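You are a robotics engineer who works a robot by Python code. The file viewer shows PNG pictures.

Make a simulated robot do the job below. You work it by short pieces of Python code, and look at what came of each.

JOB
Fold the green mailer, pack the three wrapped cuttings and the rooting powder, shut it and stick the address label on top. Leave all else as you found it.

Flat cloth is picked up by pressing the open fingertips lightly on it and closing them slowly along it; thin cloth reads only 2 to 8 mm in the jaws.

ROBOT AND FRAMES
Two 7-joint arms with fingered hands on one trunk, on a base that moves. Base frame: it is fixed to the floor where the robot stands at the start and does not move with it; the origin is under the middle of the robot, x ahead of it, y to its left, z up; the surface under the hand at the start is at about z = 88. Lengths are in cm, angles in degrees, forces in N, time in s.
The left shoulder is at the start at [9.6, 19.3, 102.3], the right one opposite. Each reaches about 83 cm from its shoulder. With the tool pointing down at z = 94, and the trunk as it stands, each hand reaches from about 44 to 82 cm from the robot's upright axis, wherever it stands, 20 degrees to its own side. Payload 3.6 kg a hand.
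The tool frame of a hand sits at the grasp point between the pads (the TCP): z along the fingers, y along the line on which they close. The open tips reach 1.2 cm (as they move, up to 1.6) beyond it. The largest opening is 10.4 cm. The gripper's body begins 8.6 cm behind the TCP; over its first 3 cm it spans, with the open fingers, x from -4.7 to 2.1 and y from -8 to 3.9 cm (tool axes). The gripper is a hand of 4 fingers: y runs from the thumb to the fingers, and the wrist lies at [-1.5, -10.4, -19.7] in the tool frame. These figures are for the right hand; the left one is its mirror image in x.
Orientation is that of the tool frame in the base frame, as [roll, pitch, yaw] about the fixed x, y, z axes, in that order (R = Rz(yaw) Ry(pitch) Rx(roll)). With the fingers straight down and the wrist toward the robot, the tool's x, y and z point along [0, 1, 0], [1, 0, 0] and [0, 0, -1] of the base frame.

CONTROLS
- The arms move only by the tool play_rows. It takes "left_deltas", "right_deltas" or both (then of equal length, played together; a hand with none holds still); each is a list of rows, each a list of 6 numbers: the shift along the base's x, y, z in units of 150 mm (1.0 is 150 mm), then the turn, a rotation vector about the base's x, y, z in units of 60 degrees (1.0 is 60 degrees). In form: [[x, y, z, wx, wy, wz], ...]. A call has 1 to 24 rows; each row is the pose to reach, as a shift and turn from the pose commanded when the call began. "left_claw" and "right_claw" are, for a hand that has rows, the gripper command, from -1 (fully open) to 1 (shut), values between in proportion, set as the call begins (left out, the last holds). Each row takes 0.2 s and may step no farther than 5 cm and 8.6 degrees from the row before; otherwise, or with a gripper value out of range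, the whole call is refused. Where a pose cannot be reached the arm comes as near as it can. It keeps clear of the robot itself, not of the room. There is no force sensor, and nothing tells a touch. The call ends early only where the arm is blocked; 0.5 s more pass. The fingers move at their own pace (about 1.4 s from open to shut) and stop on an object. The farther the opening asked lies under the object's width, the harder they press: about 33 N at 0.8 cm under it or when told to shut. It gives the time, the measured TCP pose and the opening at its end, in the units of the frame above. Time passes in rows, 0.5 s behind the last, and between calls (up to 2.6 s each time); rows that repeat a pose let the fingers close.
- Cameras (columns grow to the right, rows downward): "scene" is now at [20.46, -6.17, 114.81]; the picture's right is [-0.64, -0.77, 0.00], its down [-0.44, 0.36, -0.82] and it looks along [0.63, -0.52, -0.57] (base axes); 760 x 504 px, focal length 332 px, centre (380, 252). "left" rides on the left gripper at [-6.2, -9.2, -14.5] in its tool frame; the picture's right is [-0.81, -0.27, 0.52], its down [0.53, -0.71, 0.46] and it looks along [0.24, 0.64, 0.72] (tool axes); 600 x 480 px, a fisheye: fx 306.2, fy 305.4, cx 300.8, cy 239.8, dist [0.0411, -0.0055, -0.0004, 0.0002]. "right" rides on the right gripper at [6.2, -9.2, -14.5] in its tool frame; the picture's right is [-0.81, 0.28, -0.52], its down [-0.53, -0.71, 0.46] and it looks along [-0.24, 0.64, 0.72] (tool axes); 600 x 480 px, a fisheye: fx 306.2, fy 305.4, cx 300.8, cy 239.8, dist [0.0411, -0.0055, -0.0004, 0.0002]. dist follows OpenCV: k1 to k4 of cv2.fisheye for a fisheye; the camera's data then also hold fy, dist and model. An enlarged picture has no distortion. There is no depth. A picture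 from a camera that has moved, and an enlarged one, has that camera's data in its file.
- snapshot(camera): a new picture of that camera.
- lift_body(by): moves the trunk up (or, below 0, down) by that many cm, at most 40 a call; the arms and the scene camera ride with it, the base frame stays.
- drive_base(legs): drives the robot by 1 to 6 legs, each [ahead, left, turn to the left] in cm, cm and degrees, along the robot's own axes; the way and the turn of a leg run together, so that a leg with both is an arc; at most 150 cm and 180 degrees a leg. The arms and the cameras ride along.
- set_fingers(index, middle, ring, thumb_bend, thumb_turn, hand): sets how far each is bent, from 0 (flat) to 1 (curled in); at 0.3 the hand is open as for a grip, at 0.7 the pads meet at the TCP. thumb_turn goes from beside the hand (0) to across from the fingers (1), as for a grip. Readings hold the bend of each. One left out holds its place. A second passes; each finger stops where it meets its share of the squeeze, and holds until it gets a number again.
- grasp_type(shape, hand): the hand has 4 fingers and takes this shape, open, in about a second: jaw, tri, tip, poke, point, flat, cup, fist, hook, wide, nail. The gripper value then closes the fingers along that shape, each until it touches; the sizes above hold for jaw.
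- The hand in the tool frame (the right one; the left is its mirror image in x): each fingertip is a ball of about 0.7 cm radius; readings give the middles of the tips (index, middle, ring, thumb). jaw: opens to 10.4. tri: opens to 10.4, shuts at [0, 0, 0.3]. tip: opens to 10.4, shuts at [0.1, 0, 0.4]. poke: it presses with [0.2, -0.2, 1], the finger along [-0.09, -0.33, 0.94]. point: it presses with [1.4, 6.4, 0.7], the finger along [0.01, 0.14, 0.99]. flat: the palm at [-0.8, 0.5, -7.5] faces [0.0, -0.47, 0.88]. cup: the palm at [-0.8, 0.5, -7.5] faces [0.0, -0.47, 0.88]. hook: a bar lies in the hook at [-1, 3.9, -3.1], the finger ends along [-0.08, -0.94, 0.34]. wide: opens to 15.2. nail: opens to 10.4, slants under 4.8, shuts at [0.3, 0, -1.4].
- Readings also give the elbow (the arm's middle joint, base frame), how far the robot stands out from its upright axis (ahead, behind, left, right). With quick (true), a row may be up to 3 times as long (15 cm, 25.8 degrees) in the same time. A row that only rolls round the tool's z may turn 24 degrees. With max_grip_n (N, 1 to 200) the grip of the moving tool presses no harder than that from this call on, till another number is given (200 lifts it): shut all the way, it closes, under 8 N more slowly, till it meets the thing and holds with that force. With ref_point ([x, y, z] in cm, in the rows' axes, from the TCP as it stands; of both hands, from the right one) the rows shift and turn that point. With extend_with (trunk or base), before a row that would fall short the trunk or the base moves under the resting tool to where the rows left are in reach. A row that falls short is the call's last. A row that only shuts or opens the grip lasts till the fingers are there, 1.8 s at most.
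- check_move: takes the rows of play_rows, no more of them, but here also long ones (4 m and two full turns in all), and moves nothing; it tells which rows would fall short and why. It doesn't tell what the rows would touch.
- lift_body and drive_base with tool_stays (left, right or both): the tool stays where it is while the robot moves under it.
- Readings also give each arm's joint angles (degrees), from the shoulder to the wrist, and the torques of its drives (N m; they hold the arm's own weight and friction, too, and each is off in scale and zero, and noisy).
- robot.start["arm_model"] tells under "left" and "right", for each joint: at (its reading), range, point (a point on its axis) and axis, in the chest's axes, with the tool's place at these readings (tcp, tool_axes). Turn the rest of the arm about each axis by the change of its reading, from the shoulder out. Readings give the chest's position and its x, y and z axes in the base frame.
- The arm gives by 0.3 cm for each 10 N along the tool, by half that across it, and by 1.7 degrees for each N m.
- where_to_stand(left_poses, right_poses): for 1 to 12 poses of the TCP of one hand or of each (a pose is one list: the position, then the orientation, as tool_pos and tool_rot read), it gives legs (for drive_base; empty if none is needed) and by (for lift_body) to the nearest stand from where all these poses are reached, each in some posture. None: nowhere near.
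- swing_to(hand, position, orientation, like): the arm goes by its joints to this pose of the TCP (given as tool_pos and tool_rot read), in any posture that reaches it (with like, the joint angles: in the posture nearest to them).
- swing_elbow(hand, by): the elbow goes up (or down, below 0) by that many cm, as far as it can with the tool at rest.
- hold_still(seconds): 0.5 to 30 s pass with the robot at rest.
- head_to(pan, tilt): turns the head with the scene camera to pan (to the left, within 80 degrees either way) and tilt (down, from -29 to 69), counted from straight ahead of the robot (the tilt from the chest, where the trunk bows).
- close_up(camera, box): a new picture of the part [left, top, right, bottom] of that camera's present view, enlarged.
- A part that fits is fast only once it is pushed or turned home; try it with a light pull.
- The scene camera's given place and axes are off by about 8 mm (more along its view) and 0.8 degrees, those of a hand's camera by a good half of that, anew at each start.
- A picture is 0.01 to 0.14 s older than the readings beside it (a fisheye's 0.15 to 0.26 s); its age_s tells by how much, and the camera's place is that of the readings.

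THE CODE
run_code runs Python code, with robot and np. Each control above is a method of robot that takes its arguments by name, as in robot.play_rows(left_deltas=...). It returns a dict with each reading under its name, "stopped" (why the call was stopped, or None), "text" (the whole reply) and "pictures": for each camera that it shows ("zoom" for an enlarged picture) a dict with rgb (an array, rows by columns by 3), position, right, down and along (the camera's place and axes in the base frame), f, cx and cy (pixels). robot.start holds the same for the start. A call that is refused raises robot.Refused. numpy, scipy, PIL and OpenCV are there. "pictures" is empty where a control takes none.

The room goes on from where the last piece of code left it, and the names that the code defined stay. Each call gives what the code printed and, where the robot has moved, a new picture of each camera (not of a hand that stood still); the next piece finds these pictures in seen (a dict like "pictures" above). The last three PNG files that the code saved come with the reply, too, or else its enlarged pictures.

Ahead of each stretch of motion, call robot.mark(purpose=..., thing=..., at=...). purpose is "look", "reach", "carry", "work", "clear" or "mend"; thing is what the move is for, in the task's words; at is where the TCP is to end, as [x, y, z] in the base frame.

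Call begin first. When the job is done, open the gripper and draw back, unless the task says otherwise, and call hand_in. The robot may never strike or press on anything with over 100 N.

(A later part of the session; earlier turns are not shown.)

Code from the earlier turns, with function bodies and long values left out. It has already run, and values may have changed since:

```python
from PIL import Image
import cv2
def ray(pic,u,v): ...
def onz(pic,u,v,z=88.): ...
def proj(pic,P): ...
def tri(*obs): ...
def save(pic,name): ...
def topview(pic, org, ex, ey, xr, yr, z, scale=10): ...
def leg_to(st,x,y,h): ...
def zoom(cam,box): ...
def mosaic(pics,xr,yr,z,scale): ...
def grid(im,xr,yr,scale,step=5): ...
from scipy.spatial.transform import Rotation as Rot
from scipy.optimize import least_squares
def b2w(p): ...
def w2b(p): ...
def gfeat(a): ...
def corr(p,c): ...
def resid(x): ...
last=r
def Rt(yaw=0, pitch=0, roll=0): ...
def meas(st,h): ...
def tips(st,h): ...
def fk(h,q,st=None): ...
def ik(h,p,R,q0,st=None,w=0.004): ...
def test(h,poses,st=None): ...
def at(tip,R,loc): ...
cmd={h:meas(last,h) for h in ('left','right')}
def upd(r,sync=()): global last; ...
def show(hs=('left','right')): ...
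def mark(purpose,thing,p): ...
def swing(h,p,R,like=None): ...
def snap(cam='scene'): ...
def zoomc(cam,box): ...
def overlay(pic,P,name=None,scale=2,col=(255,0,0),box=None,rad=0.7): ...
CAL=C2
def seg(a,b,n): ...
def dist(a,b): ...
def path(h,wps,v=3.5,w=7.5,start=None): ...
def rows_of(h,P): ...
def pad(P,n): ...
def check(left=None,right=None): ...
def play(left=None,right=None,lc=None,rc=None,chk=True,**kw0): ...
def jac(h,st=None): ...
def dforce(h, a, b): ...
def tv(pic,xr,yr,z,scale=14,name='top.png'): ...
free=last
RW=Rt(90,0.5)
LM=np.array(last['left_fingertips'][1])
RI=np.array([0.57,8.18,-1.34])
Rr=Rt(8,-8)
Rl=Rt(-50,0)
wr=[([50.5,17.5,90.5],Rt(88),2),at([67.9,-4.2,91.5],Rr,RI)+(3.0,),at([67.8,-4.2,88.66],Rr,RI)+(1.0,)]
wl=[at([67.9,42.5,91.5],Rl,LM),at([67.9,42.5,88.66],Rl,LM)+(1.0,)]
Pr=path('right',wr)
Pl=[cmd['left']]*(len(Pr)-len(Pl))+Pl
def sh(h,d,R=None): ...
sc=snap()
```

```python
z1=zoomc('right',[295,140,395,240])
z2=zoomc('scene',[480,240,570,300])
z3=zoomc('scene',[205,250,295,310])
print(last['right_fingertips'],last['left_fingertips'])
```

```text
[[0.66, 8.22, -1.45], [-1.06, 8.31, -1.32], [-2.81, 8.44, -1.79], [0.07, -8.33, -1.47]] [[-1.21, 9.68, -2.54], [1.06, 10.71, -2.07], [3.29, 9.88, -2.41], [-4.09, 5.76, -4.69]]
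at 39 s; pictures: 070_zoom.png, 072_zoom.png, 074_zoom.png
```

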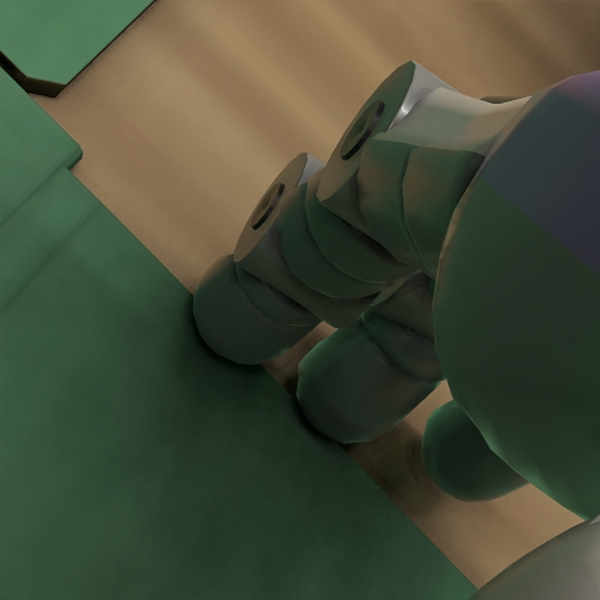

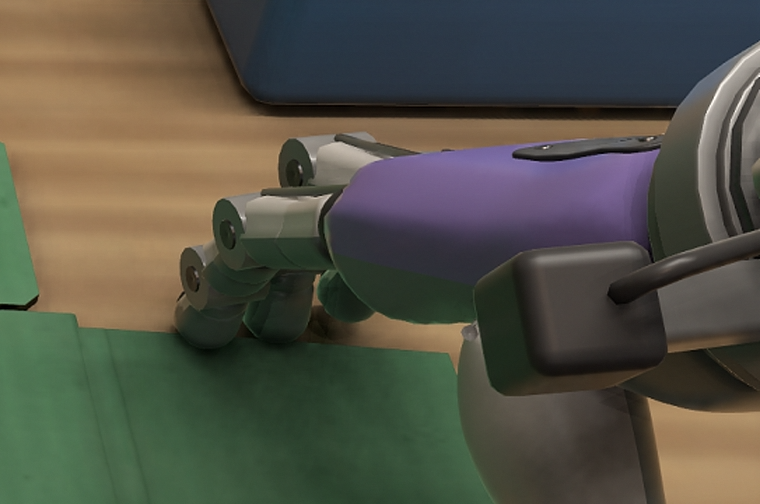

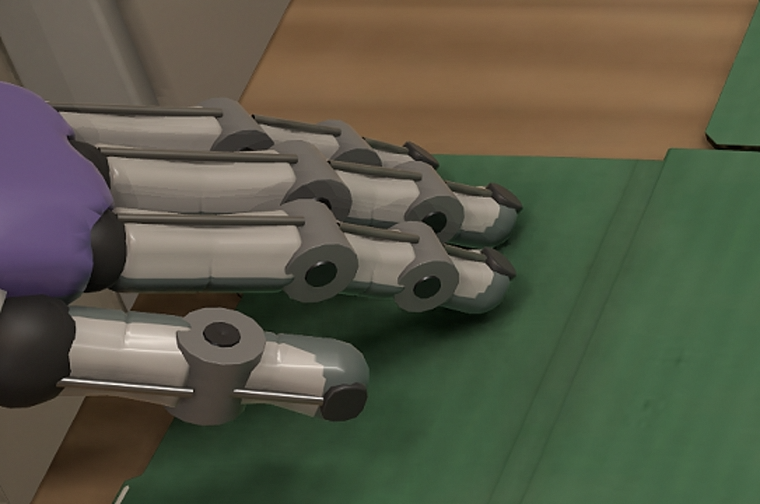

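```python
LM=np.array([1.06,10.71,-2.07]); RM=np.array([-1.06,8.31,-1.32])
Rl=Rt(-25,0,-12); Rr=Rt(3,-8)
mark('mend','green mailer: hook the rear edges of the side flaps',[54,-6,88.2])
tl=tips(last,'left')[1]; tr=tips(last,'right')[1]
Pl=path('left',[at([64,42.5,90.5],Rt(-40,0,-5),LM),at([66.2,42.3,90],Rl,LM),at([66.2,42.3,88.35],Rl,LM)+(0.9,)],v=2)
Pr=path('right',[at([63.2,-5.3,90],Rr,RM),at([63.2,-5.3,88.35],Rr,RM)+(0.9,)],v=0.6)
Pr=[cmd['right']]*(len(Pl)-len(Pr))+Pr
play(left=Pl,right=Pr)
mark('work','green mailer: slide the blank over the bench edge',cmd['right'][0]+[-10.5,0,0])
play(left=path('left',[sh('left',[-7.0,0,0])],v=0.8),right=path('right',[sh('right',[-4.2,0,0])],v=0.48))
show(); sc=snap(); tv(sc,(28,92),(-14,52),88.25)
```

```text
left tcp [48.96 45.53 86.84] dev [0.09 0.03 0.29] rot dev [-0.24 -0.75  0.17] w 9.59 bend [0.0, 0.0, 0.0, 0.32, 0.0]
   tips [[57.4, 40.9, 89.7], [59.2, 42.4, 88.8], [59.3, 44.8, 88.6], [52.8, 40.4, 92.4]]
   q [48.3, 60.7, -34.3, 100.4, 75.2, -51.2, -1.0] tau [9.02, 8.05, 5.19, 2.4, 0.28, -0.35, -0.19] elbow [ 14.51  64.73 107.42]
right tcp [50.62 -4.6  88.36] dev [0.07 0.09 0.16] rot dev [ 0.15 -0.99  0.1 ] w 15.19 bend [0.14, 0.16, 0.13, 0.0, 1.0]
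   tips [[58.9, -3.5, 88.8], [59.1, -5.2, 88.7], [59.4, -6.9, 89.1], [42.5, -5.0, 90.8]]
   q [57.5, 52.5, -41.0, 110.4, 42.2, -76.1, 39.9] tau [8.54, 6.18, 5.16, 2.39, 0.2, -0.27, 0.04] elbow [ 19.92 -23.9  105.85]
at 44 s; pictures: scene, right, left, top.png
```

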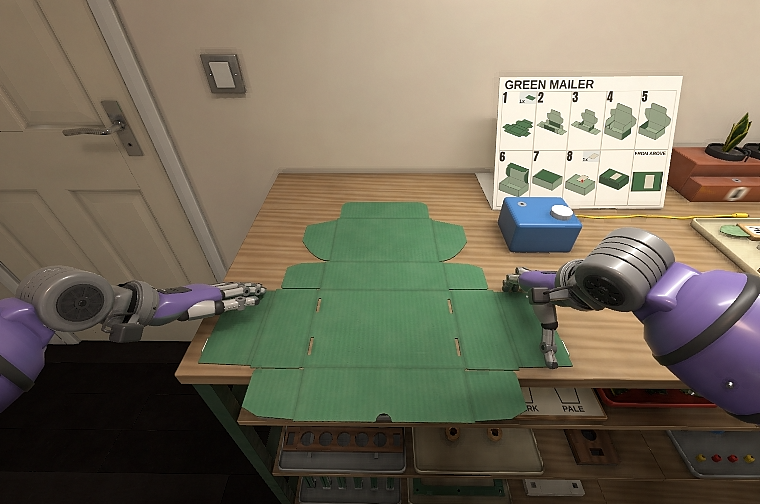

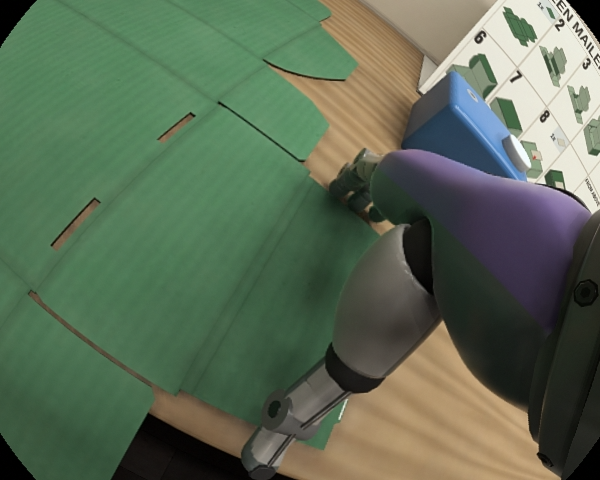

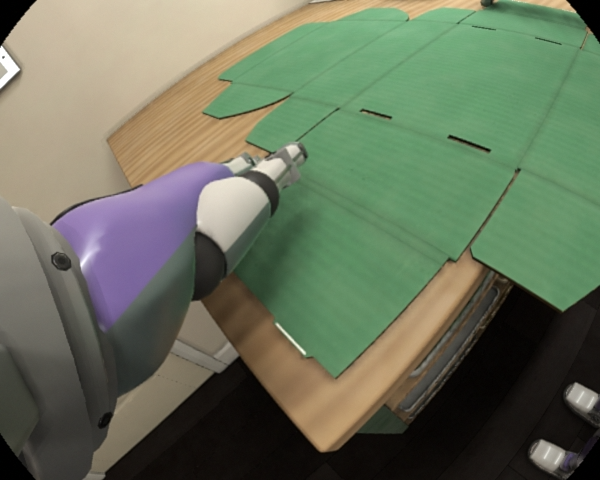

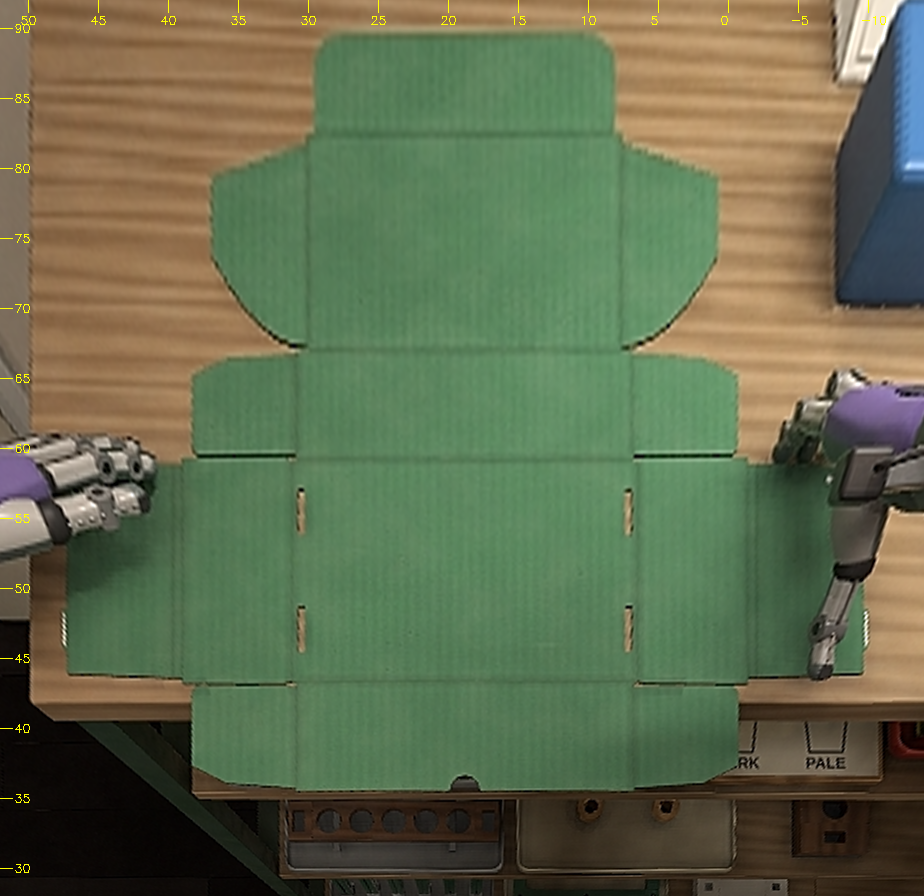

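```python
play(left=path('left',[sh('left',[-6.2,0,0])],v=0.9),right=path('right',[sh('right',[-6.2,0,0])],v=0.9))
show(); sc=snap(); tv(sc,(24,88),(-14,52),88.22)
```

```text
left tcp [42.72 45.51 86.71] dev [0.05 0.01 0.16] rot dev [-0.02 -0.75  0.24] w 9.59 bend [0.0, 0.0, 0.0, 0.32, 0.0]
   tips [[51.2, 40.9, 89.6], [52.8, 42.3, 88.4], [53.1, 44.8, 88.5], [46.6, 40.3, 92.2]]
   q [35.8, 72.3, -31.6, 113.5, 74.3, -41.9, 6.3] tau [5.96, 9.32, 5.38, 2.69, 0.13, -0.16, -0.15] elbow [  9.9   67.14 111.11]
right tcp [44.47 -4.65 88.52] dev [0.13 0.03 0.32] rot dev [ 0.15 -0.99  0.1 ] w 15.08 bend [0.14, 0.16, 0.13, 0.0, 1.0]
   tips [[52.9, -3.6, 88.9], [52.9, -5.2, 88.8], [53.2, -7.0, 89.3], [36.4, -5.0, 91.0]]
   q [48.7, 60.7, -38.7, 124.0, 40.7, -75.7, 47.7] tau [7.36, 7.07, 5.06, 2.56, 0.4, -0.27, -0.01] elbow [ 15.71 -26.65 107.48]
at 46 s; pictures: scene, right, left, top.png
```

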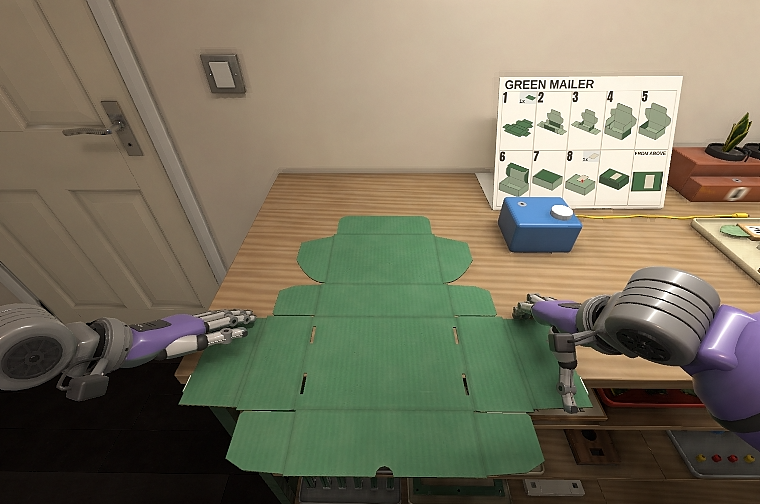

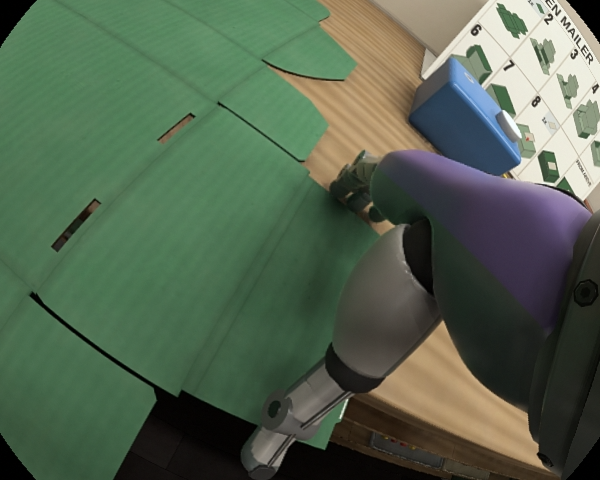

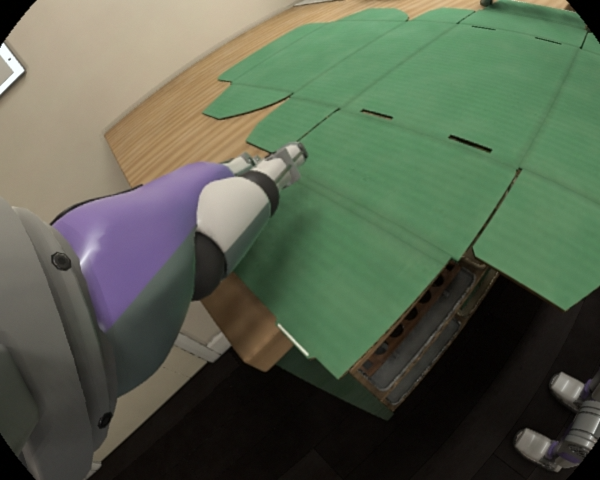

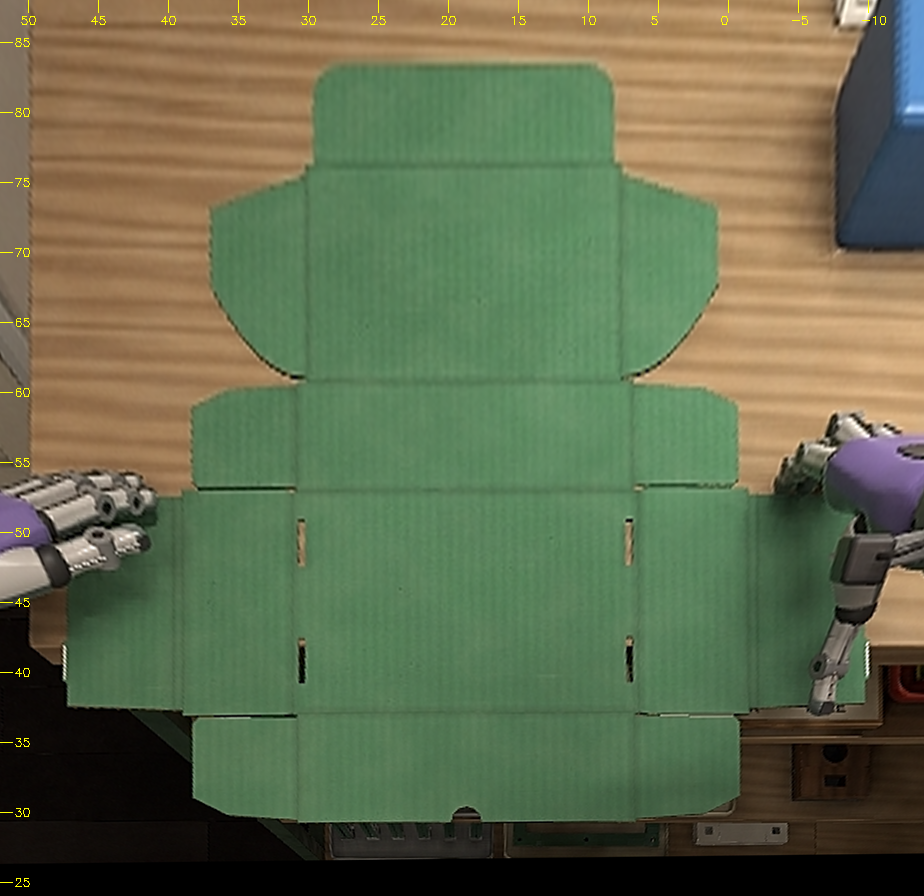

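```python
RT=np.array([0.05,-8.3,-1.47]); Rr=Rt(68,0.5); Rl=Rt(-60,3,-4)
pr=at([38.2,11.2,88.72],Rr,RT)
mark('reach','green mailer: overhanging base and lid',pr[0])
Pr=path('right',[sh('right',[0,3,2.2],Rt(12,-6)),(pr[0]+[0,0,2],Rr),pr+(0.7,)],v=3.2)
Pl=path('left',[at([55,43,90.8],Rt(-32,0,-10),LM),at([66,40.5,90.5],Rl,LM),at([66,39.5,89.1],Rl,LM)],v=1.6)
print(len(Pl),len(Pr)); play(left=Pl,right=Pr); show()
def rotabout(pose,pt,axis,ang):
    Q=Rot.from_rotvec(np.array(axis,float)/np.linalg.norm(axis)*np.radians(ang)).as_matrix()
    return (np.array(pt)+Q@(pose[0]-np.array(pt)),Q@pose[1])
EDGE=np.array([41.9,18.7,88.0]); hold0=cmd['right']
mark('work','green mailer: rock the lid up',rotabout(hold0,EDGE,[0,1,0],-15)[0])
play(right=[rotabout(hold0,EDGE,[0,1,0],-a) for a in (2.5,5,7.5,10,12.5,15)]); show(['right'])
Lp=snap('left')
```

```text
15 13
left tcp [59.54 48.17 86.54] dev [-0.13  0.1  -0.01] rot dev [-0.06  0.32 -0.1 ] w 9.59 bend [0.0, 0.01, 0.0, 0.32, 0.0]
   tips [[63.4, 39.4, 89.6], [65.7, 39.7, 88.8], [67.4, 41.5, 89.1], [59.1, 41.5, 91.8]]
   q [77.4, 35.9, -37.7, 45.7, 88.6, -75.7, -68.3] tau [17.18, 4.79, 4.47, 4.21, 0.75, 0.17, -0.07] elbow [ 27.78  55.3  108.24]
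right tcp [41.35 18.8  87.59] dev [-0.01 -0.09  0.27] rot dev [ 0.15 -0.17 -0.3 ] w 15.2 bend [0.14, 0.16, 0.13, 0.0, 1.0]
   tips [[43.9, 26.7, 89.1], [45.5, 26.2, 89.1], [47.1, 25.5, 89.5], [38.1, 11.0, 88.9]]
   q [62.3, 35.3, -57.5, 116.2, 54.3, -66.4, -2.9] tau [10.85, 1.61, 5.39, 3.1, -0.08, 0.17, -0.04] elbow [ 24.47 -16.47 101.84]
right tcp [41.5  18.89 87.38] dev [-0.05 -0.    0.17] rot dev [-0.05  0.22 -0.13] w 15.19 bend [0.14, 0.16, 0.13, 0.0, 1.0]
   tips [[43.5, 26.8, 89.4], [45.1, 26.2, 89.7], [46.6, 25.6, 90.6], [38.0, 11.0, 88.0]]
   q [57.5, 37.9, -59.8, 124.3, 35.5, -60.9, -0.3] tau [10.5, 2.4, 5.72, 3.71, -0.29, 0.52, -0.01] elbow [ 22.37 -17.48 101.12]
at 51 s; pictures: scene, right, left
```

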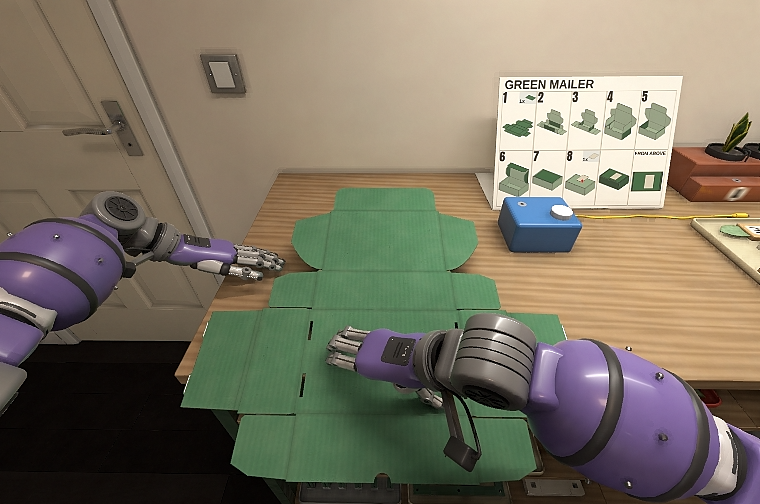

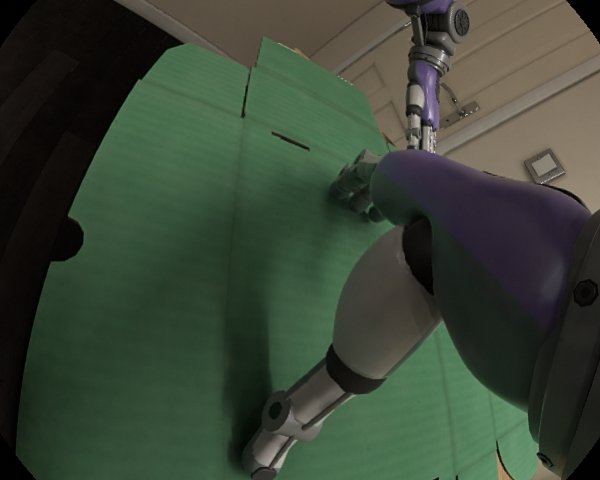

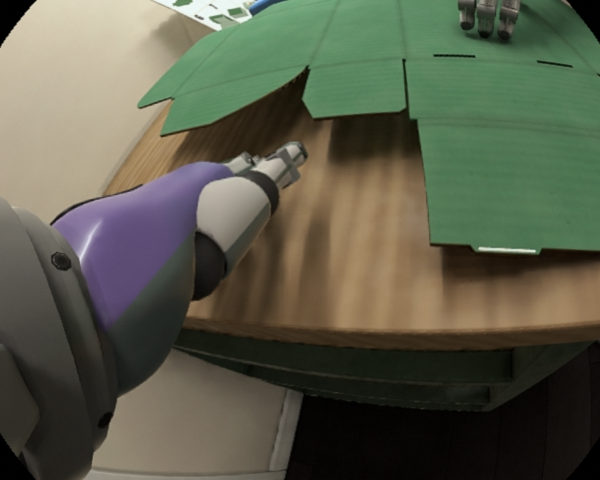

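```python
D2,W2,H=7.9,12.2,7.8
def T_(R=np.eye(3),t=(0,0,0)):
    M=np.eye(4); M[:3,:3]=R; M[:3,3]=t; return M
def rx(a): return Rot.from_euler('x',a,degrees=True).as_matrix()
def ry(a): return Rot.from_euler('y',a,degrees=True).as_matrix()
def rz(a): return Rot.from_euler('z',a,degrees=True).as_matrix()
BX=dict(x=45.1,y=18.75,z=88.2,yaw=0,tilt=0,roll=0,F=0,B=0,lid=0,tuck=0,FL=0,FR=0,BL=0,BR=0,DL=0,DR=0,OL=0,OR=0,SL=0,SR=0,IL=0,IR=0)
def panels(b):
    P={}; T0=T_(rz(b['yaw'])@ry(-b['tilt'])@rx(b['roll']),(b['x'],b['y'],b['z']))
    P['base']=(T0,[(-D2,-W2),(D2,-W2),(D2,W2),(-D2,W2)])
    TF=T0@T_(ry(b['F']),(-D2,0,0)); P['F']=(TF,[(0,-12),(-H,-12),(-H,-1.1),(-H+1.1,0),(-H,1.1),(-H,12),(0,12)])
    TB=T0@T_(ry(-b['B']),(D2,0,0)); P['B']=(TB,[(0,-12),(H,-12),(H,12),(0,12)])
    TL=TB@T_(ry(-b['lid']),(H,0,0)); P['lid']=(TL,[(0,-11.2),(15.35,-11.2),(15.35,11.2),(0,11.2)])
    P['tuck']=(TL@T_(ry(-b['tuck']),(15.35,0,0)),[(0,-10.7),(5.4,-10.7),(6.8,-10.1),(7.3,-8.7),(7.3,8.7),(6.8,10.1),(5.4,10.7),(0,10.7)])
    for s,n in ((1,'L'),(-1,'R')):
        P['F'+n]=(TF@T_(rx(s*b['F'+n]),(0,s*12,0)),[(-.25,0),(-.3,s*7.4),(-6.05,s*7.4),(-7.3,s*4.9),(-7.6,0)])
        P['B'+n]=(TB@T_(rx(s*b['B'+n]),(0,s*12,0)),[(.25,0),(.3,s*7.4),(6.05,s*7.4),(7.3,s*4.9),(7.6,0)])
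        P['D'+n]=(TL@T_(rx(s*b['D'+n]),(0,s*11.2,0)),[(.2,0),(.7,s*1.7),(2.3,s*3.7),(4.4,s*5.4),(6.7,s*6.9),(12.3,s*6.9),(14.6,0)])
        TO=T0@T_(rx(s*b['O'+n]),(0,s*W2,0)); P['O'+n]=(TO,[(-8,0),(-8,s*7.85),(8,s*7.85),(8,0)])
        TS=TO@T_(rx(s*b['S'+n]),(0,s*7.85,0)); P['S'+n]=(TS,[(-7.6,0),(-7.6,s*.6),(7.6,s*.6),(7.6,0)])
        P['I'+n]=(TS@T_(rx(s*b['I'+n]),(0,s*.6,0)),[(-7.6,0),(-7.35,s*7.65),(-5.6,s*7.65),(-5.5,s*7.95),(-2.9,s*7.95),(-2.8,s*7.65),(2.8,s*7.65),(2.9,s*7.95),(5.5,s*7.95),(5.6,s*7.65),(7.35,s*7.65),(7.6,0)])
    return P
def ppt(b,name,x,y,z=0): return (panels(b)[name][0]@np.array([x,y,z,1.]))[:3]
def drawbox(pic,b,scale=2,box=None,only=None,col=(255,60,60),extra=None):
    im=cv2.resize(pic['rgb'],None,fx=scale,fy=scale,interpolation=cv2.INTER_CUBIC)
    for n,(T,poly) in panels(b).items():
        if only and n not in only: continue
        q=np.array(poly+[poly[0]],float); q=np.vstack([np.linspace(q[i],q[i+1],8) for i in range(len(q)-1)])
        W=(np.c_[q,np.zeros(len(q)),np.ones(len(q))]@T.T)[:,:3]
        uv=(proj(pic,b2w(W))+.5)*scale-.5
        cv2.polylines(im,[np.round(uv*8).astype(np.int32)],False,col,1,cv2.LINE_AA,3)
    if box: im=im[box[1]*scale:box[3]*scale,box[0]*scale:box[2]*scale]
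    return im
def fitbox(b,free,ob,prior=0.01):
    def f(v):
        c=dict(b); c.update(zip(free,v)); P=panels(c)
        return np.concatenate([(proj(pic,b2w((P[n][0]@np.array([x,y,0,1.]))[:3]))[0]-uv)*332/pic['f'] for pic,n,x,y,uv in ob]+[prior*(v-np.array([b[k] for k in free]))])
    s=least_squares(f,np.array([b[k] for k in free],float),loss='soft_l1'); c=dict(b); c.update(zip(free,map(float,s.x)))
    print({k:round(c[k],2) for k in free},'res',np.round(np.linalg.norm(s.fun[:2*len(ob)].reshape(-1,2),axis=1),1)); return c
def out(name,*ims):
    h=max(i.shape[0] for i in ims); Image.fromarray(np.hstack([np.pad(i,((0,h-i.shape[0]),(0,0),(0,0))) for i in ims])).save(name)
sc=corr(seen['scene'],CAL['scene']); Lp=corr(seen['left'],CAL['left'])
ob=[(sc,'IL',-7.35,7.65,(181,408)),(sc,'IL',7.35,7.65,(212,312)),(sc,'base',4.1,11.75,(311,330)),(sc,'base',-4.1,11.75,(303,385)),(sc,'IR',7.35,-7.65,(559,315)),
(sc,'BL',6.05,7.4,(274,279)),(sc,'BR',6.05,-7.4,(496,281)),(sc,'DL',12.3,6.9,(296,223)),(sc,'DR',12.3,-6.9,(475,224)),(sc,'tuck',7.3,0,(385,187.5)),(sc,'F',-H+1.1,0,(383,474)),
(Lp,'DL',12.3,6.9,(161,134)),(Lp,'DL',.2,0,(308,67)),(Lp,'BL',6.05,7.4,(314,118)),(Lp,'IL',7.35,7.65,(430,243)),(Lp,'base',4.1,11.75,(455,56)),(Lp,'tuck',6.8,10.1,(138,106))]
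b=fitbox(BX,['x','y','z','yaw','tilt','B','lid','tuck','F'],ob)
out('a.png',drawbox(sc,b,2,(150,150,600,504)),drawbox(Lp,b,2,(100,0,600,300)))
print(ppt(b,'lid',4.5,11.2),ppt(b,'DL',6.7,6.9),ppt(b,'BL',6,7.4),ppt(b,'tuck',7.3,0))
```

```text
{'x': 44.63, 'y': 18.85, 'z': 88.81, 'yaw': -0.22, 'tilt': 12.73, 'B': -1.68, 'lid': 0.49, 'tuck': -1.58, 'F': -2.95} res [0.6 1.8 1.7 0.8 2.7 1.3 2.1 1.6 1.9 0.9 1.2 0.5 2.4 0.4 3.4 1.1 0.6]
[64.45 29.97 92.94] [66.63 36.86 93.38] [58.3 38.2 91.7] [82.22 18.7  96.37]
at 51 s; pictures: a.png
```

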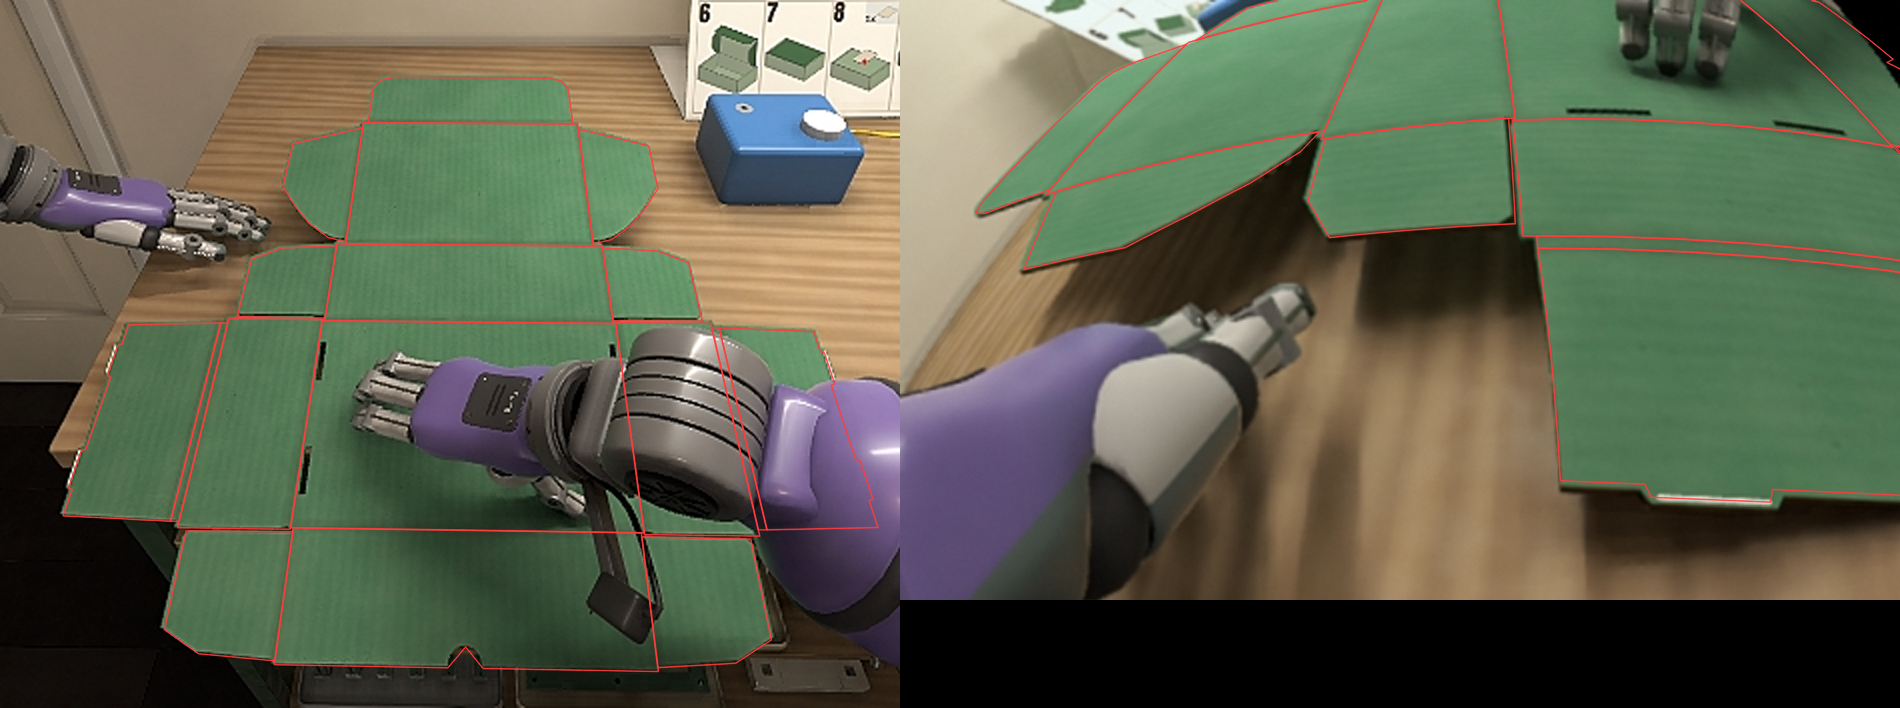

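```python
from matplotlib.path import Path as MPath
def handspheres(h,pose,ft):
    m=np.array([-1,1,1.]) if h=='left' else np.ones(3); ft=np.array(ft)*m; S=[]
    for k,(kn,t) in enumerate(zip([(0.7,2.5,-6.8),(-1.2,2.8,-6.6),(-3.1,2.5,-6.8)],ft[:3])):
        kn=np.array(kn); d=t-kn; L=np.linalg.norm(d); bul=np.sqrt(max(9.4**2-L**2,0))*0.42
        nb=np.array([0,d[2],-d[1]])/np.hypot(d[1],d[2])
        for s,r in ((0,1.25),(.25,1.0),(.5,1.05),(.75,.95),(1,.72)):
            S.append(('f%d_%d'%(k,s*100),kn+d*s+nb*bul*4*s*(1-s),r))
    for s in (0.25,.55,.85):
        for xx in (-2.9,-1.2,.5): S.append(('palm',np.array([xx,2.4-6.2*s,-7-4.4*s]),1.85))
    tb=np.array([0.6,-3.0,-8.8]); d=ft[3]-tb; L=np.linalg.norm(d); bul=np.sqrt(max(10.0**2-L**2,0))*0.4
    nb=np.array([0,-d[2],d[1]])/np.hypot(d[1],d[2])
    for s,r in ((0,1.9),(.25,1.7),(.5,1.15),(.75,1.05),(1,.75)): S.append(('th_%d'%(s*100),tb+d*s+nb*bul*4*s*(1-s),r))
    S+=[('flange',np.array([-1.5,-5.8,-13.5]),3.5),('wrist',np.array([-1.5,-10.4,-19.7]),5.2),('cam',np.array([6.5,-9.9,-15.3]),2.3)]
    return [(n,pose[0]+pose[1]@(c*m),r) for n,c,r in S]
def armspheres(h,q):
    P=fk(h,q)[2]; w,e=P[5],P[3]; u=(e-w)/np.linalg.norm(e-w)
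    return [('bulb',w+u*9.5,6.8),('fore',w+u*19,5),('elbow',e,6)]
def dpanel(T,poly,c):
    l=np.linalg.inv(T)@np.r_[c,1]; q=np.array(poly,float)
    if MPath(np.vstack([q,q[:1]])).contains_point(l[:2]): dd=0
    else:
        a=q; bb=np.roll(q,-1,0); t=np.clip(np.sum((l[:2]-a)*(bb-a),1)/np.sum((bb-a)**2,1),0,1); dd=np.min(np.linalg.norm(a+(bb-a)*t[:,None]-l[:2],axis=1))
    return np.hypot(dd,max(abs(l[2]+.1)-.1,0)),l[2]
def dtable(c):
    d=np.array([max(41.9-c[0],0),max(c[1]-49.8,0),max(c[2]-88,0)]); return np.linalg.norm(d) if d.any() else c[2]-88
def clear(h,pose,ft,b,q=None,lim=0.6,other=None):
    S=handspheres(h,pose,ft)+(armspheres(h,q) if q is not None else []); o=[]
    for n,(T,poly) in (panels(b).items() if b else []):
        v=[(dpanel(T,poly,c)[0]-r,s,dpanel(T,poly,c)[1]) for s,c,r in S]; m=min(v)
        if m[0]<lim: o.append('%s:%s %.1f%s'%(n,m[1],m[0],'in' if m[2]>0 else 'out'))
    m=min((dtable(c)-r,s) for s,c,r in S)
    if m[0]<lim+.6: o.append('TABLE:%s %.1f'%(m[1],m[0]))
    if other is not None:
        m=min((np.linalg.norm(c-c2)-r-r2,s,s2) for s,c,r in S for s2,c2,r2 in other)
        if m[0]<3: o.append('HAND:%s/%s %.1f'%(m[1],m[2],m[0]))
    return o
def cur(h): return handspheres(h,cmd[h],last[h+'_fingertips'])+armspheres(h,last[h+'_joint angles'])
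def sim(h,poses,bs,ft=None,other=None,lim=0.6):
    q=np.array(last[h+'_joint angles'],float); ft=ft if ft is not None else last[h+'_fingertips']
    for i,(P,bb) in enumerate(zip(poses,bs)):
        q,e=ik(h,P[0],P[1],q); print(i,P[0],'e%.1f'%e,np.round(q).astype(int),clear(h,P,ft,bb,q,lim,other))
LM=np.array([1.04,10.6,-1.95])
b0=dict(BX,x=44.8,y=18.85,yaw=-0.2)
def backpose(th):
    u=np.clip((th-20)/60,0,1); pit=3+30*u; yw=-72-28*np.clip((th-20)/85,0,1); lag=7+13*np.clip((th-20)/85,0,1)
    tip=ppt(dict(b0,B=th),'B',13.2-1.2*u,9.3,-0.95-2.2*(1-np.clip((th-15)/40,0,1)))
    return at(tip,ry(-(th-lag))@Rt(yw,pit,0),LM)
Rin=Rt(-72,3,13)
ins=[at([66.3,39,89.2],Rin,LM),at([66.3,35,89.2],Rin,LM),at([66.3,31,89.2],Rin,LM),at([66.3,28.3,89.3],Rin,LM)]
sim('left',ins,[b]*4)
ths=[20,30,45,60,75,90,105,115]
oth=handspheres('right',hold0,last['right_fingertips'])
sim('left',[backpose(t) for t in ths],[dict(b0,B=t) for t in ths],other=oth)
for t in (100,110,120): print(t,clear('right',hold0,last['right_fingertips'],dict(b0,B=t),[62.3,35.3,-57.5,116.2,54.3,-66.4,-2.9],1.5))
```

```text
Traceback (most recent call last):
  File "code29", line 2, in <module>
    from matplotlib.path import Path as MPath
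ModuleNotFoundError: No module named 'matplotlib'
at 51 s; pictures: none, as the robot has not moved
```

```python
def handspheres(h,pose,ft):
    m=np.array([-1,1,1.]) if h=='left' else np.ones(3); ft=np.array(ft)*m; S=[]
    for k,(kn,t) in enumerate(zip([(0.7,2.5,-6.8),(-1.2,2.8,-6.6),(-3.1,2.5,-6.8)],ft[:3])):
        kn=np.array(kn); d=t-kn; L=np.linalg.norm(d); bul=np.sqrt(max(8.9**2-L**2,0))*0.38
        nb=np.array([0,d[2],-d[1]])/np.hypot(d[1],d[2])
        for s,r in ((0,1.25),(.25,1.0),(.5,1.05),(.75,.95),(1,.72)):
            S.append(('f%d_%d'%(k,s*100),kn+d*s+nb*bul*4*s*(1-s),r))
    for s in (0.25,.55,.85):
        for xx in (-2.9,-1.2,.5): S.append(('palm',np.array([xx,2.4-6.2*s,-7-4.4*s]),1.85))
    tb=np.array([0.6,-3.0,-8.8]); d=ft[3]-tb; L=np.linalg.norm(d); bul=np.sqrt(max(9.7**2-L**2,0))*0.35
    nb=np.array([0,-d[2],d[1]])/np.hypot(d[1],d[2])
    for s,r in ((0,1.9),(.25,1.7),(.5,1.15),(.75,1.05),(1,.75)): S.append(('th_%d'%(s*100),tb+d*s+nb*bul*4*s*(1-s),r))
    S+=[('flange',np.array([-1.5,-5.8,-13.5]),3.5),('wrist',np.array([-1.5,-10.4,-19.7]),5.2),('cam',np.array([6.5,-9.9,-15.3]),2.3)]
    return [(n,pose[0]+pose[1]@(c*m),r) for n,c,r in S]
def armspheres(h,q):
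    P=fk(h,q)[2]; w,e=P[5],P[3]; u=(e-w)/np.linalg.norm(e-w)
    return [('bulb',w+u*9.5,6.8),('fore',w+u*19,5),('elbow',e,6)]
def dpanel(Ti,poly,c):
    l=Ti@np.r_[c,1]
    dd=max(0,-cv2.pointPolygonTest(np.array(poly,np.float32)*100,(float(l[0]*100),float(l[1]*100)),True)/100)
    return np.hypot(dd,max(abs(l[2]+.1)-.1,0)),l[2]
def dtable(c):
    d=np.array([max(41.9-c[0],0),max(c[1]-49.8,0),max(c[2]-88,0)]); return np.linalg.norm(d) if d.any() else c[2]-88
def clear(h,pose,ft,b,q=None,lim=0.6,other=None):
    S=handspheres(h,pose,ft)+(armspheres(h,q) if q is not None else []); o=[]
    for n,(T,poly) in (panels(b).items() if b else []):
        Ti=np.linalg.inv(T); v=[]
        for s,c,r in S:
            d,zz=dpanel(Ti,poly,c); v.append((d-r,s,zz))
        m=min(v)
        if m[0]<lim: o.append('%s:%s %.1f%s'%(n,m[1],m[0],'in' if m[2]>0 else 'out'))
    m=min((dtable(c)-r,s) for s,c,r in S)
    if m[0]<lim+.6: o.append('TABLE:%s %.1f'%(m[1],m[0]))
    if other is not None:
        m=min((np.linalg.norm(c-c2)-r-r2,s,s2) for s,c,r in S for s2,c2,r2 in other)
        if m[0]<3: o.append('HAND:%s/%s %.1f'%(m[1],m[2],m[0]))
    return o
def cur(h): return handspheres(h,cmd[h],last[h+'_fingertips'])+armspheres(h,last[h+'_joint angles'])
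def sim(h,poses,bs,ft=None,other=None,lim=0.6):
    q=np.array(last[h+'_joint angles'],float); ft=ft if ft is not None else last[h+'_fingertips']
    for i,(P,bb) in enumerate(zip(poses,bs)):
        q,e=ik(h,P[0],P[1],q); f=ft[i] if np.array(ft).ndim==3 else ft
        print(i,np.round(P[0],1),'e%.1f'%e,np.round(q).astype(int),clear(h,P,f,bb,q,lim,other))
def drawsph(pic,S,im,scale,col=(255,255,0)):
    for n,c,r in S:
        uv=(proj(pic,b2w(c))[0]+.5)*scale-.5; d=(b2w(c)-pic['position'])@pic['along']
        if d>2: cv2.circle(im,(int(uv[0]),int(uv[1])),int(r/d*pic['f']*scale),col,1,cv2.LINE_AA)
    return im
out('a.png',drawsph(sc,cur('left')+cur('right'),cv2.resize(sc['rgb'],None,fx=2,fy=2),2)[300:])
LM=np.array([1.04,10.6,-1.95])
b0=dict(BX,x=44.8,y=18.85,yaw=-0.2)
def backpose(th):
    u=np.clip((th-20)/60,0,1); pit=3+30*u; yw=-72-28*np.clip((th-20)/85,0,1); lag=7+13*np.clip((th-20)/85,0,1)
    tip=ppt(dict(b0,B=th),'B',13.2-1.2*u,9.3,-0.95-2.2*(1-np.clip((th-15)/40,0,1)))
    return at(tip,ry(-(th-lag))@Rt(yw,pit,0),LM)
Rin=Rt(-72,3,13)
ins=[at([66.3,39,89.2],Rin,LM),at([66.3,35,89.2],Rin,LM),at([66.3,31,89.2],Rin,LM),at([66.3,28.3,89.3],Rin,LM)]
sim('left',ins,[b]*4)
ths=[20,30,45,60,75,90,105,115]
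oth=handspheres('right',hold0,last['right_fingertips'])
sim('left',[backpose(t) for t in ths],[dict(b0,B=t) for t in ths],other=oth)
for t in (100,110,120): print(t,clear('right',hold0,last['right_fingertips'],dict(b0,B=t),[62.3,35.3,-57.5,116.2,54.3,-66.4,-2.9],1.5))
```

```text
0 [62.5 48.8 86.5] e0.0 [ 76  36 -38  49  88 -69 -86] ['TABLE:f1_100 0.3']
1 [62.5 44.8 86.5] e0.0 [ 75  36 -40  56  86 -66 -78] ['TABLE:f1_100 0.3']
2 [62.5 40.8 86.5] e0.0 [ 74  34 -42  61  83 -64 -72] ['BL:th_75 -0.9out', 'DL:f2_50 -0.8out', 'TABLE:f1_100 0.3']
3 [62.5 38.1 86.6] e0.0 [ 74  33 -43  64  81 -62 -67] ['B:th_100 0.5out', 'lid:f0_50 0.3out', 'BL:th_75 -1.0out', 'DL:f0_50 -1.0out', 'TABLE:f1_100 0.4']
0 [62.6 37.7 86.6] e0.0 [ 72  32 -39  62  84 -63 -72] ['B:th_100 -0.2in', 'lid:f0_75 -0.9out', 'BL:th_100 -0.4in', 'DL:f2_50 -0.8in', 'TABLE:f1_100 1.2']
1 [63.  37.7 88.2] e0.0 [ 68  33 -34  65  89 -60 -84] ['B:th_100 0.4in', 'lid:f0_75 -0.8in', 'BL:th_100 -0.1in', 'DL:f0_75 -0.8in']
2 [63.2 37.5 90.7] e0.0 [  63   33  -25   68   97  -61 -104] ['lid:f0_100 -0.2out', 'BL:th_100 0.2in', 'DL:f1_50 -1.0out']
3 [62.9 37.  93.1] e0.0 [  60   30  -17   67  102  -67 -123] ['lid:f0_100 -0.7out', 'BL:th_75 -0.0in', 'DL:f1_25 -1.0in']
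4 [62.4 36.3 95.2] e0.0 [  60   27  -11   64  104  -77 -140] ['lid:f0_100 -0.6out', 'BL:th_100 -0.4in', 'DL:f2_50 -0.7out']
5 [60.6 36.  97.6] e0.0 [  56   27   -6   72  103  -80 -148] ['lid:f0_100 -0.6out', 'BL:th_100 -0.6in', 'DL:f0_75 -0.6in']
6 [58.  36.  99.7] e0.0 [  49   26    0   85   99  -79 -155] ['lid:f0_100 -0.7out', 'BL:th_100 -0.1in', 'DL:f0_50 -0.7in']
7 [ 55.9  36.  100.5] e0.0 [  43   22    7   92   98  -81 -163] ['lid:f0_100 -0.7out', 'BL:th_100 -0.1in', 'DL:f0_50 -0.7in']
100 ['base:f1_100 -0.3in', 'F:th_100 0.7in', 'TABLE:f1_100 -0.1']
110 ['base:f1_100 -0.3in', 'F:th_100 0.7in', 'lid:wrist 1.4in', 'tuck:wrist 1.5in', 'DR:wrist 1.5in', 'TABLE:f1_100 -0.1']
120 ['base:f1_100 -0.3in', 'F:th_100 0.7in', 'lid:wrist -2.6in', 'tuck:wrist -2.6in', 'DR:wrist -2.3in', 'TABLE:f1_100 -0.1']
at 51 s; pictures: a.png
```

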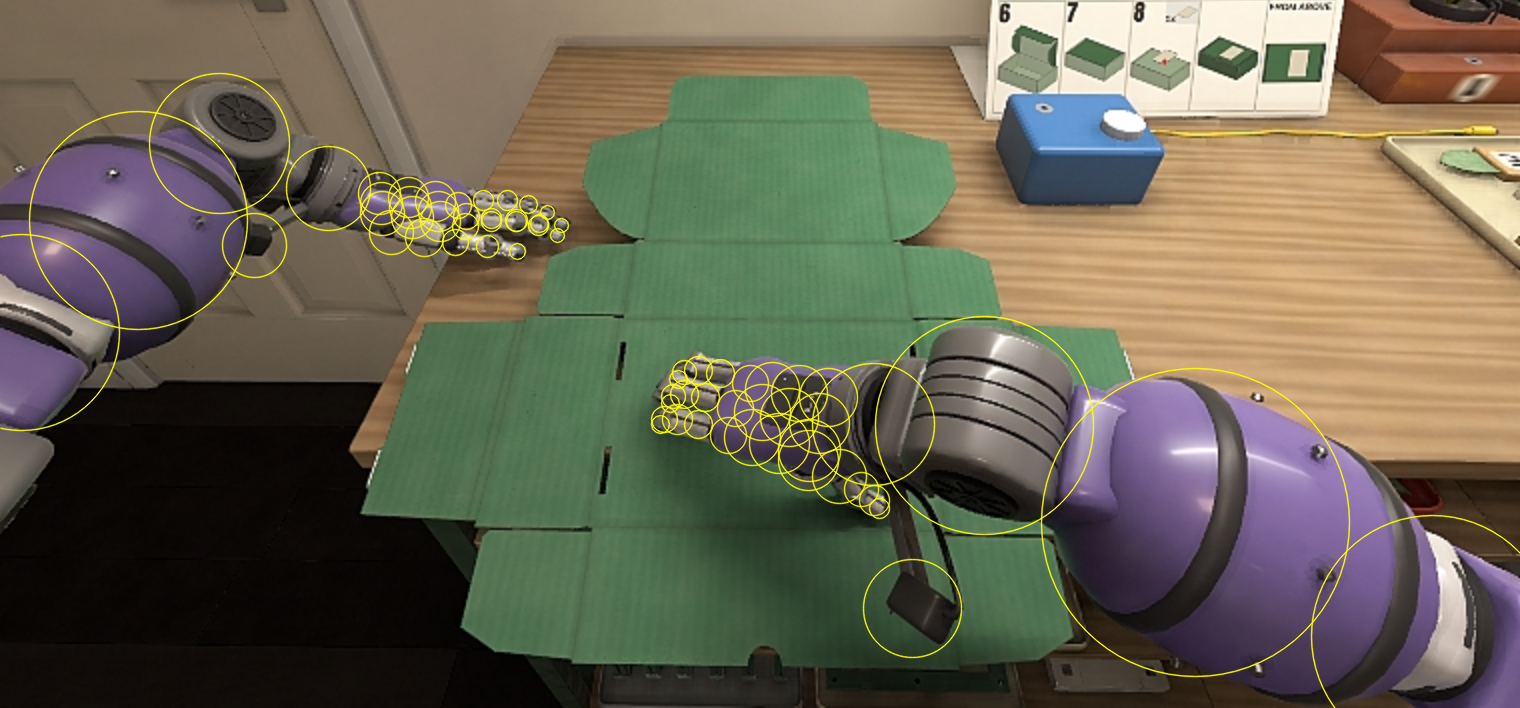

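```python
mark('reach','green mailer: under the lid',ins[-1][0])
play(left=path('left',[ins[0],ins[-1]],v=1.6))
ths=np.arange(20,61,5)
Pl=[ins[-1]]*3+path('left',[backpose(t) for t in ths[1:]],v=2.5,w=8)
holdp=(hold0[0]+[0,0,-0.08],hold0[1])
Pr=[rotabout(holdp,EDGE,[0,1,0],-a) for a in (12,9,6,3,0)]
mark('work','green mailer: raise the back wall',Pl[-1][0])
play(left=Pl,right=Pr); show()
```

```text
left tcp [62.94 36.97 93.04] dev [ 0.08 -0.01 -0.06] rot dev [ 0.36 -0.49  0.38] w 9.59 bend [0.01, 0.0, 0.0, 0.72, 0.0]
   tips [[58.3, 29.0, 96.6], [59.8, 28.0, 98.4], [61.3, 29.1, 100.0], [55.5, 33.3, 94.8]]
   q [60.4, 32.6, -21.3, 67.3, 106.2, -64.1, -123.9] tau [16.33, 3.54, 4.92, 5.84, 1.84, -0.48, 0.06] elbow [ 23.46  54.14 101.74]
right tcp [41.3  19.11 88.08] dev [-0.06  0.23  0.84] rot dev [ 2.48 -1.63  0.82] w 15.11 bend [0.14, 0.15, 0.12, 0.0, 1.0]
   tips [[43.6, 27.0, 89.9], [45.3, 26.4, 89.9], [46.9, 25.9, 90.4], [38.3, 11.3, 89.1]]
   q [62.3, 36.6, -57.5, 117.1, 55.3, -63.4, -4.0] tau [7.68, 2.93, 2.09, -1.26, -0.7, -1.36, 0.13] elbow [ 24.28 -16.79 102.08]
at 56 s; pictures: scene, right, left
```

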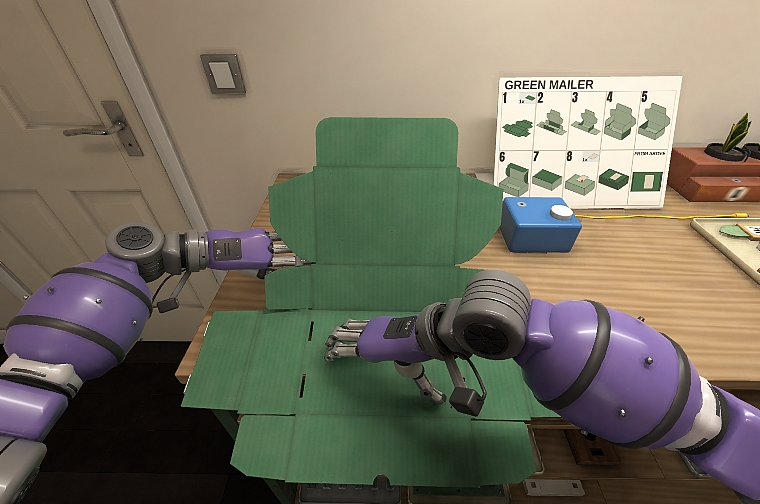

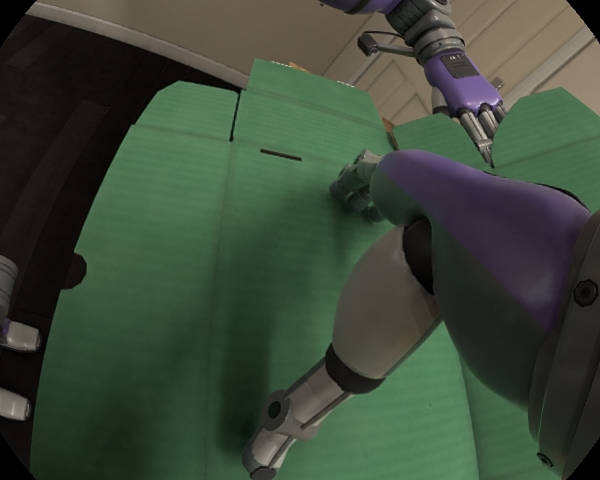

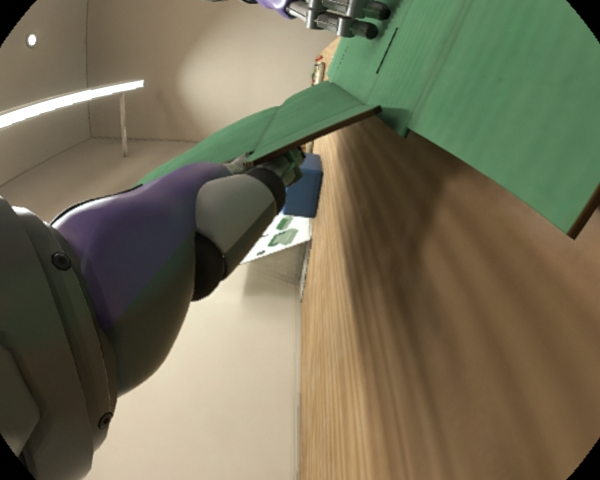

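```python
sc=corr(seen['scene'],CAL['scene']); Lp=corr(seen['left'],CAL['left']); Rp=corr(seen['right'],CAL['right'])
ob=[(sc,'IL',-7.35,7.65,(182,407)),(sc,'IL',7.35,7.65,(213,312)),(sc,'base',4.1,11.75,(311,330)),(sc,'base',-4.1,11.75,(303,385)),
(sc,'DR',12.3,-6.9,(503,187)),(sc,'DL',12.3,6.9,(269,186)),(sc,'tuck',7.3,0,(387,118)),(sc,'lid',15.35,11.2,(314,167)),(sc,'lid',0,11.2,(314,265)),(sc,'lid',0,-11.2,(457,266)),(sc,'F',-H+1.1,0,(383,473)),(sc,'BL',6.05,7.4,(265,273)),
(Lp,'IL',7.35,7.65,(571,232)),(Lp,'base',4.1,11.75,(387,50)),(Lp,'BL',.3,7.4,(379,106)),(Rp,'base',-4.1,11.75,(281,155)),(Rp,'DL',12.3,6.9,(562,88)),(Rp,'lid',0,11.2,(493,167))]
b=fitbox(dict(b,B=40),['x','y','z','yaw','tilt','roll','B','lid','tuck','F','DL','BL'],ob)
out('a.png',drawbox(sc,b,2,(150,100,600,504)),drawbox(Rp,b,2,(150,0,600,400)))
# gravity model of the arm from free readings is unknown; use joint stiffness instead
print(tips(last,'left')); print(last['left_fingertips'])
ref_free={'right_joint torques':[12.3,2.1,6.2,4.1,0.2,0.45,0]}
print(dforce('right',ref_free,last))
```

```text
{'x': 44.42, 'y': 18.82, 'z': 89.04, 'yaw': -0.56, 'tilt': 13.87, 'roll': -0.49, 'B': 43.59, 'lid': -2.63, 'tuck': 4.06, 'F': -12.15, 'DL': 15.22, 'BL': 8.41} res [0.3 1.3 1.5 0.9 2.9 0.7 2.1 0.  2.3 3.6 1.1 2.  4.3 1.5 3.9 0.5 0.8 1.2]
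[[58.28 28.97 96.56]
 [59.84 28.05 98.41]
 [61.28 29.14 99.97]
 [55.54 33.3  94.78]]
[[-1.23, 9.54, -2.34], [1.1, 10.62, -2.01], [3.31, 9.78, -2.35], [-4.02, 5.62, -4.85]]
[-6.1  -5.01 19.46]
at 56 s; pictures: a.png
```

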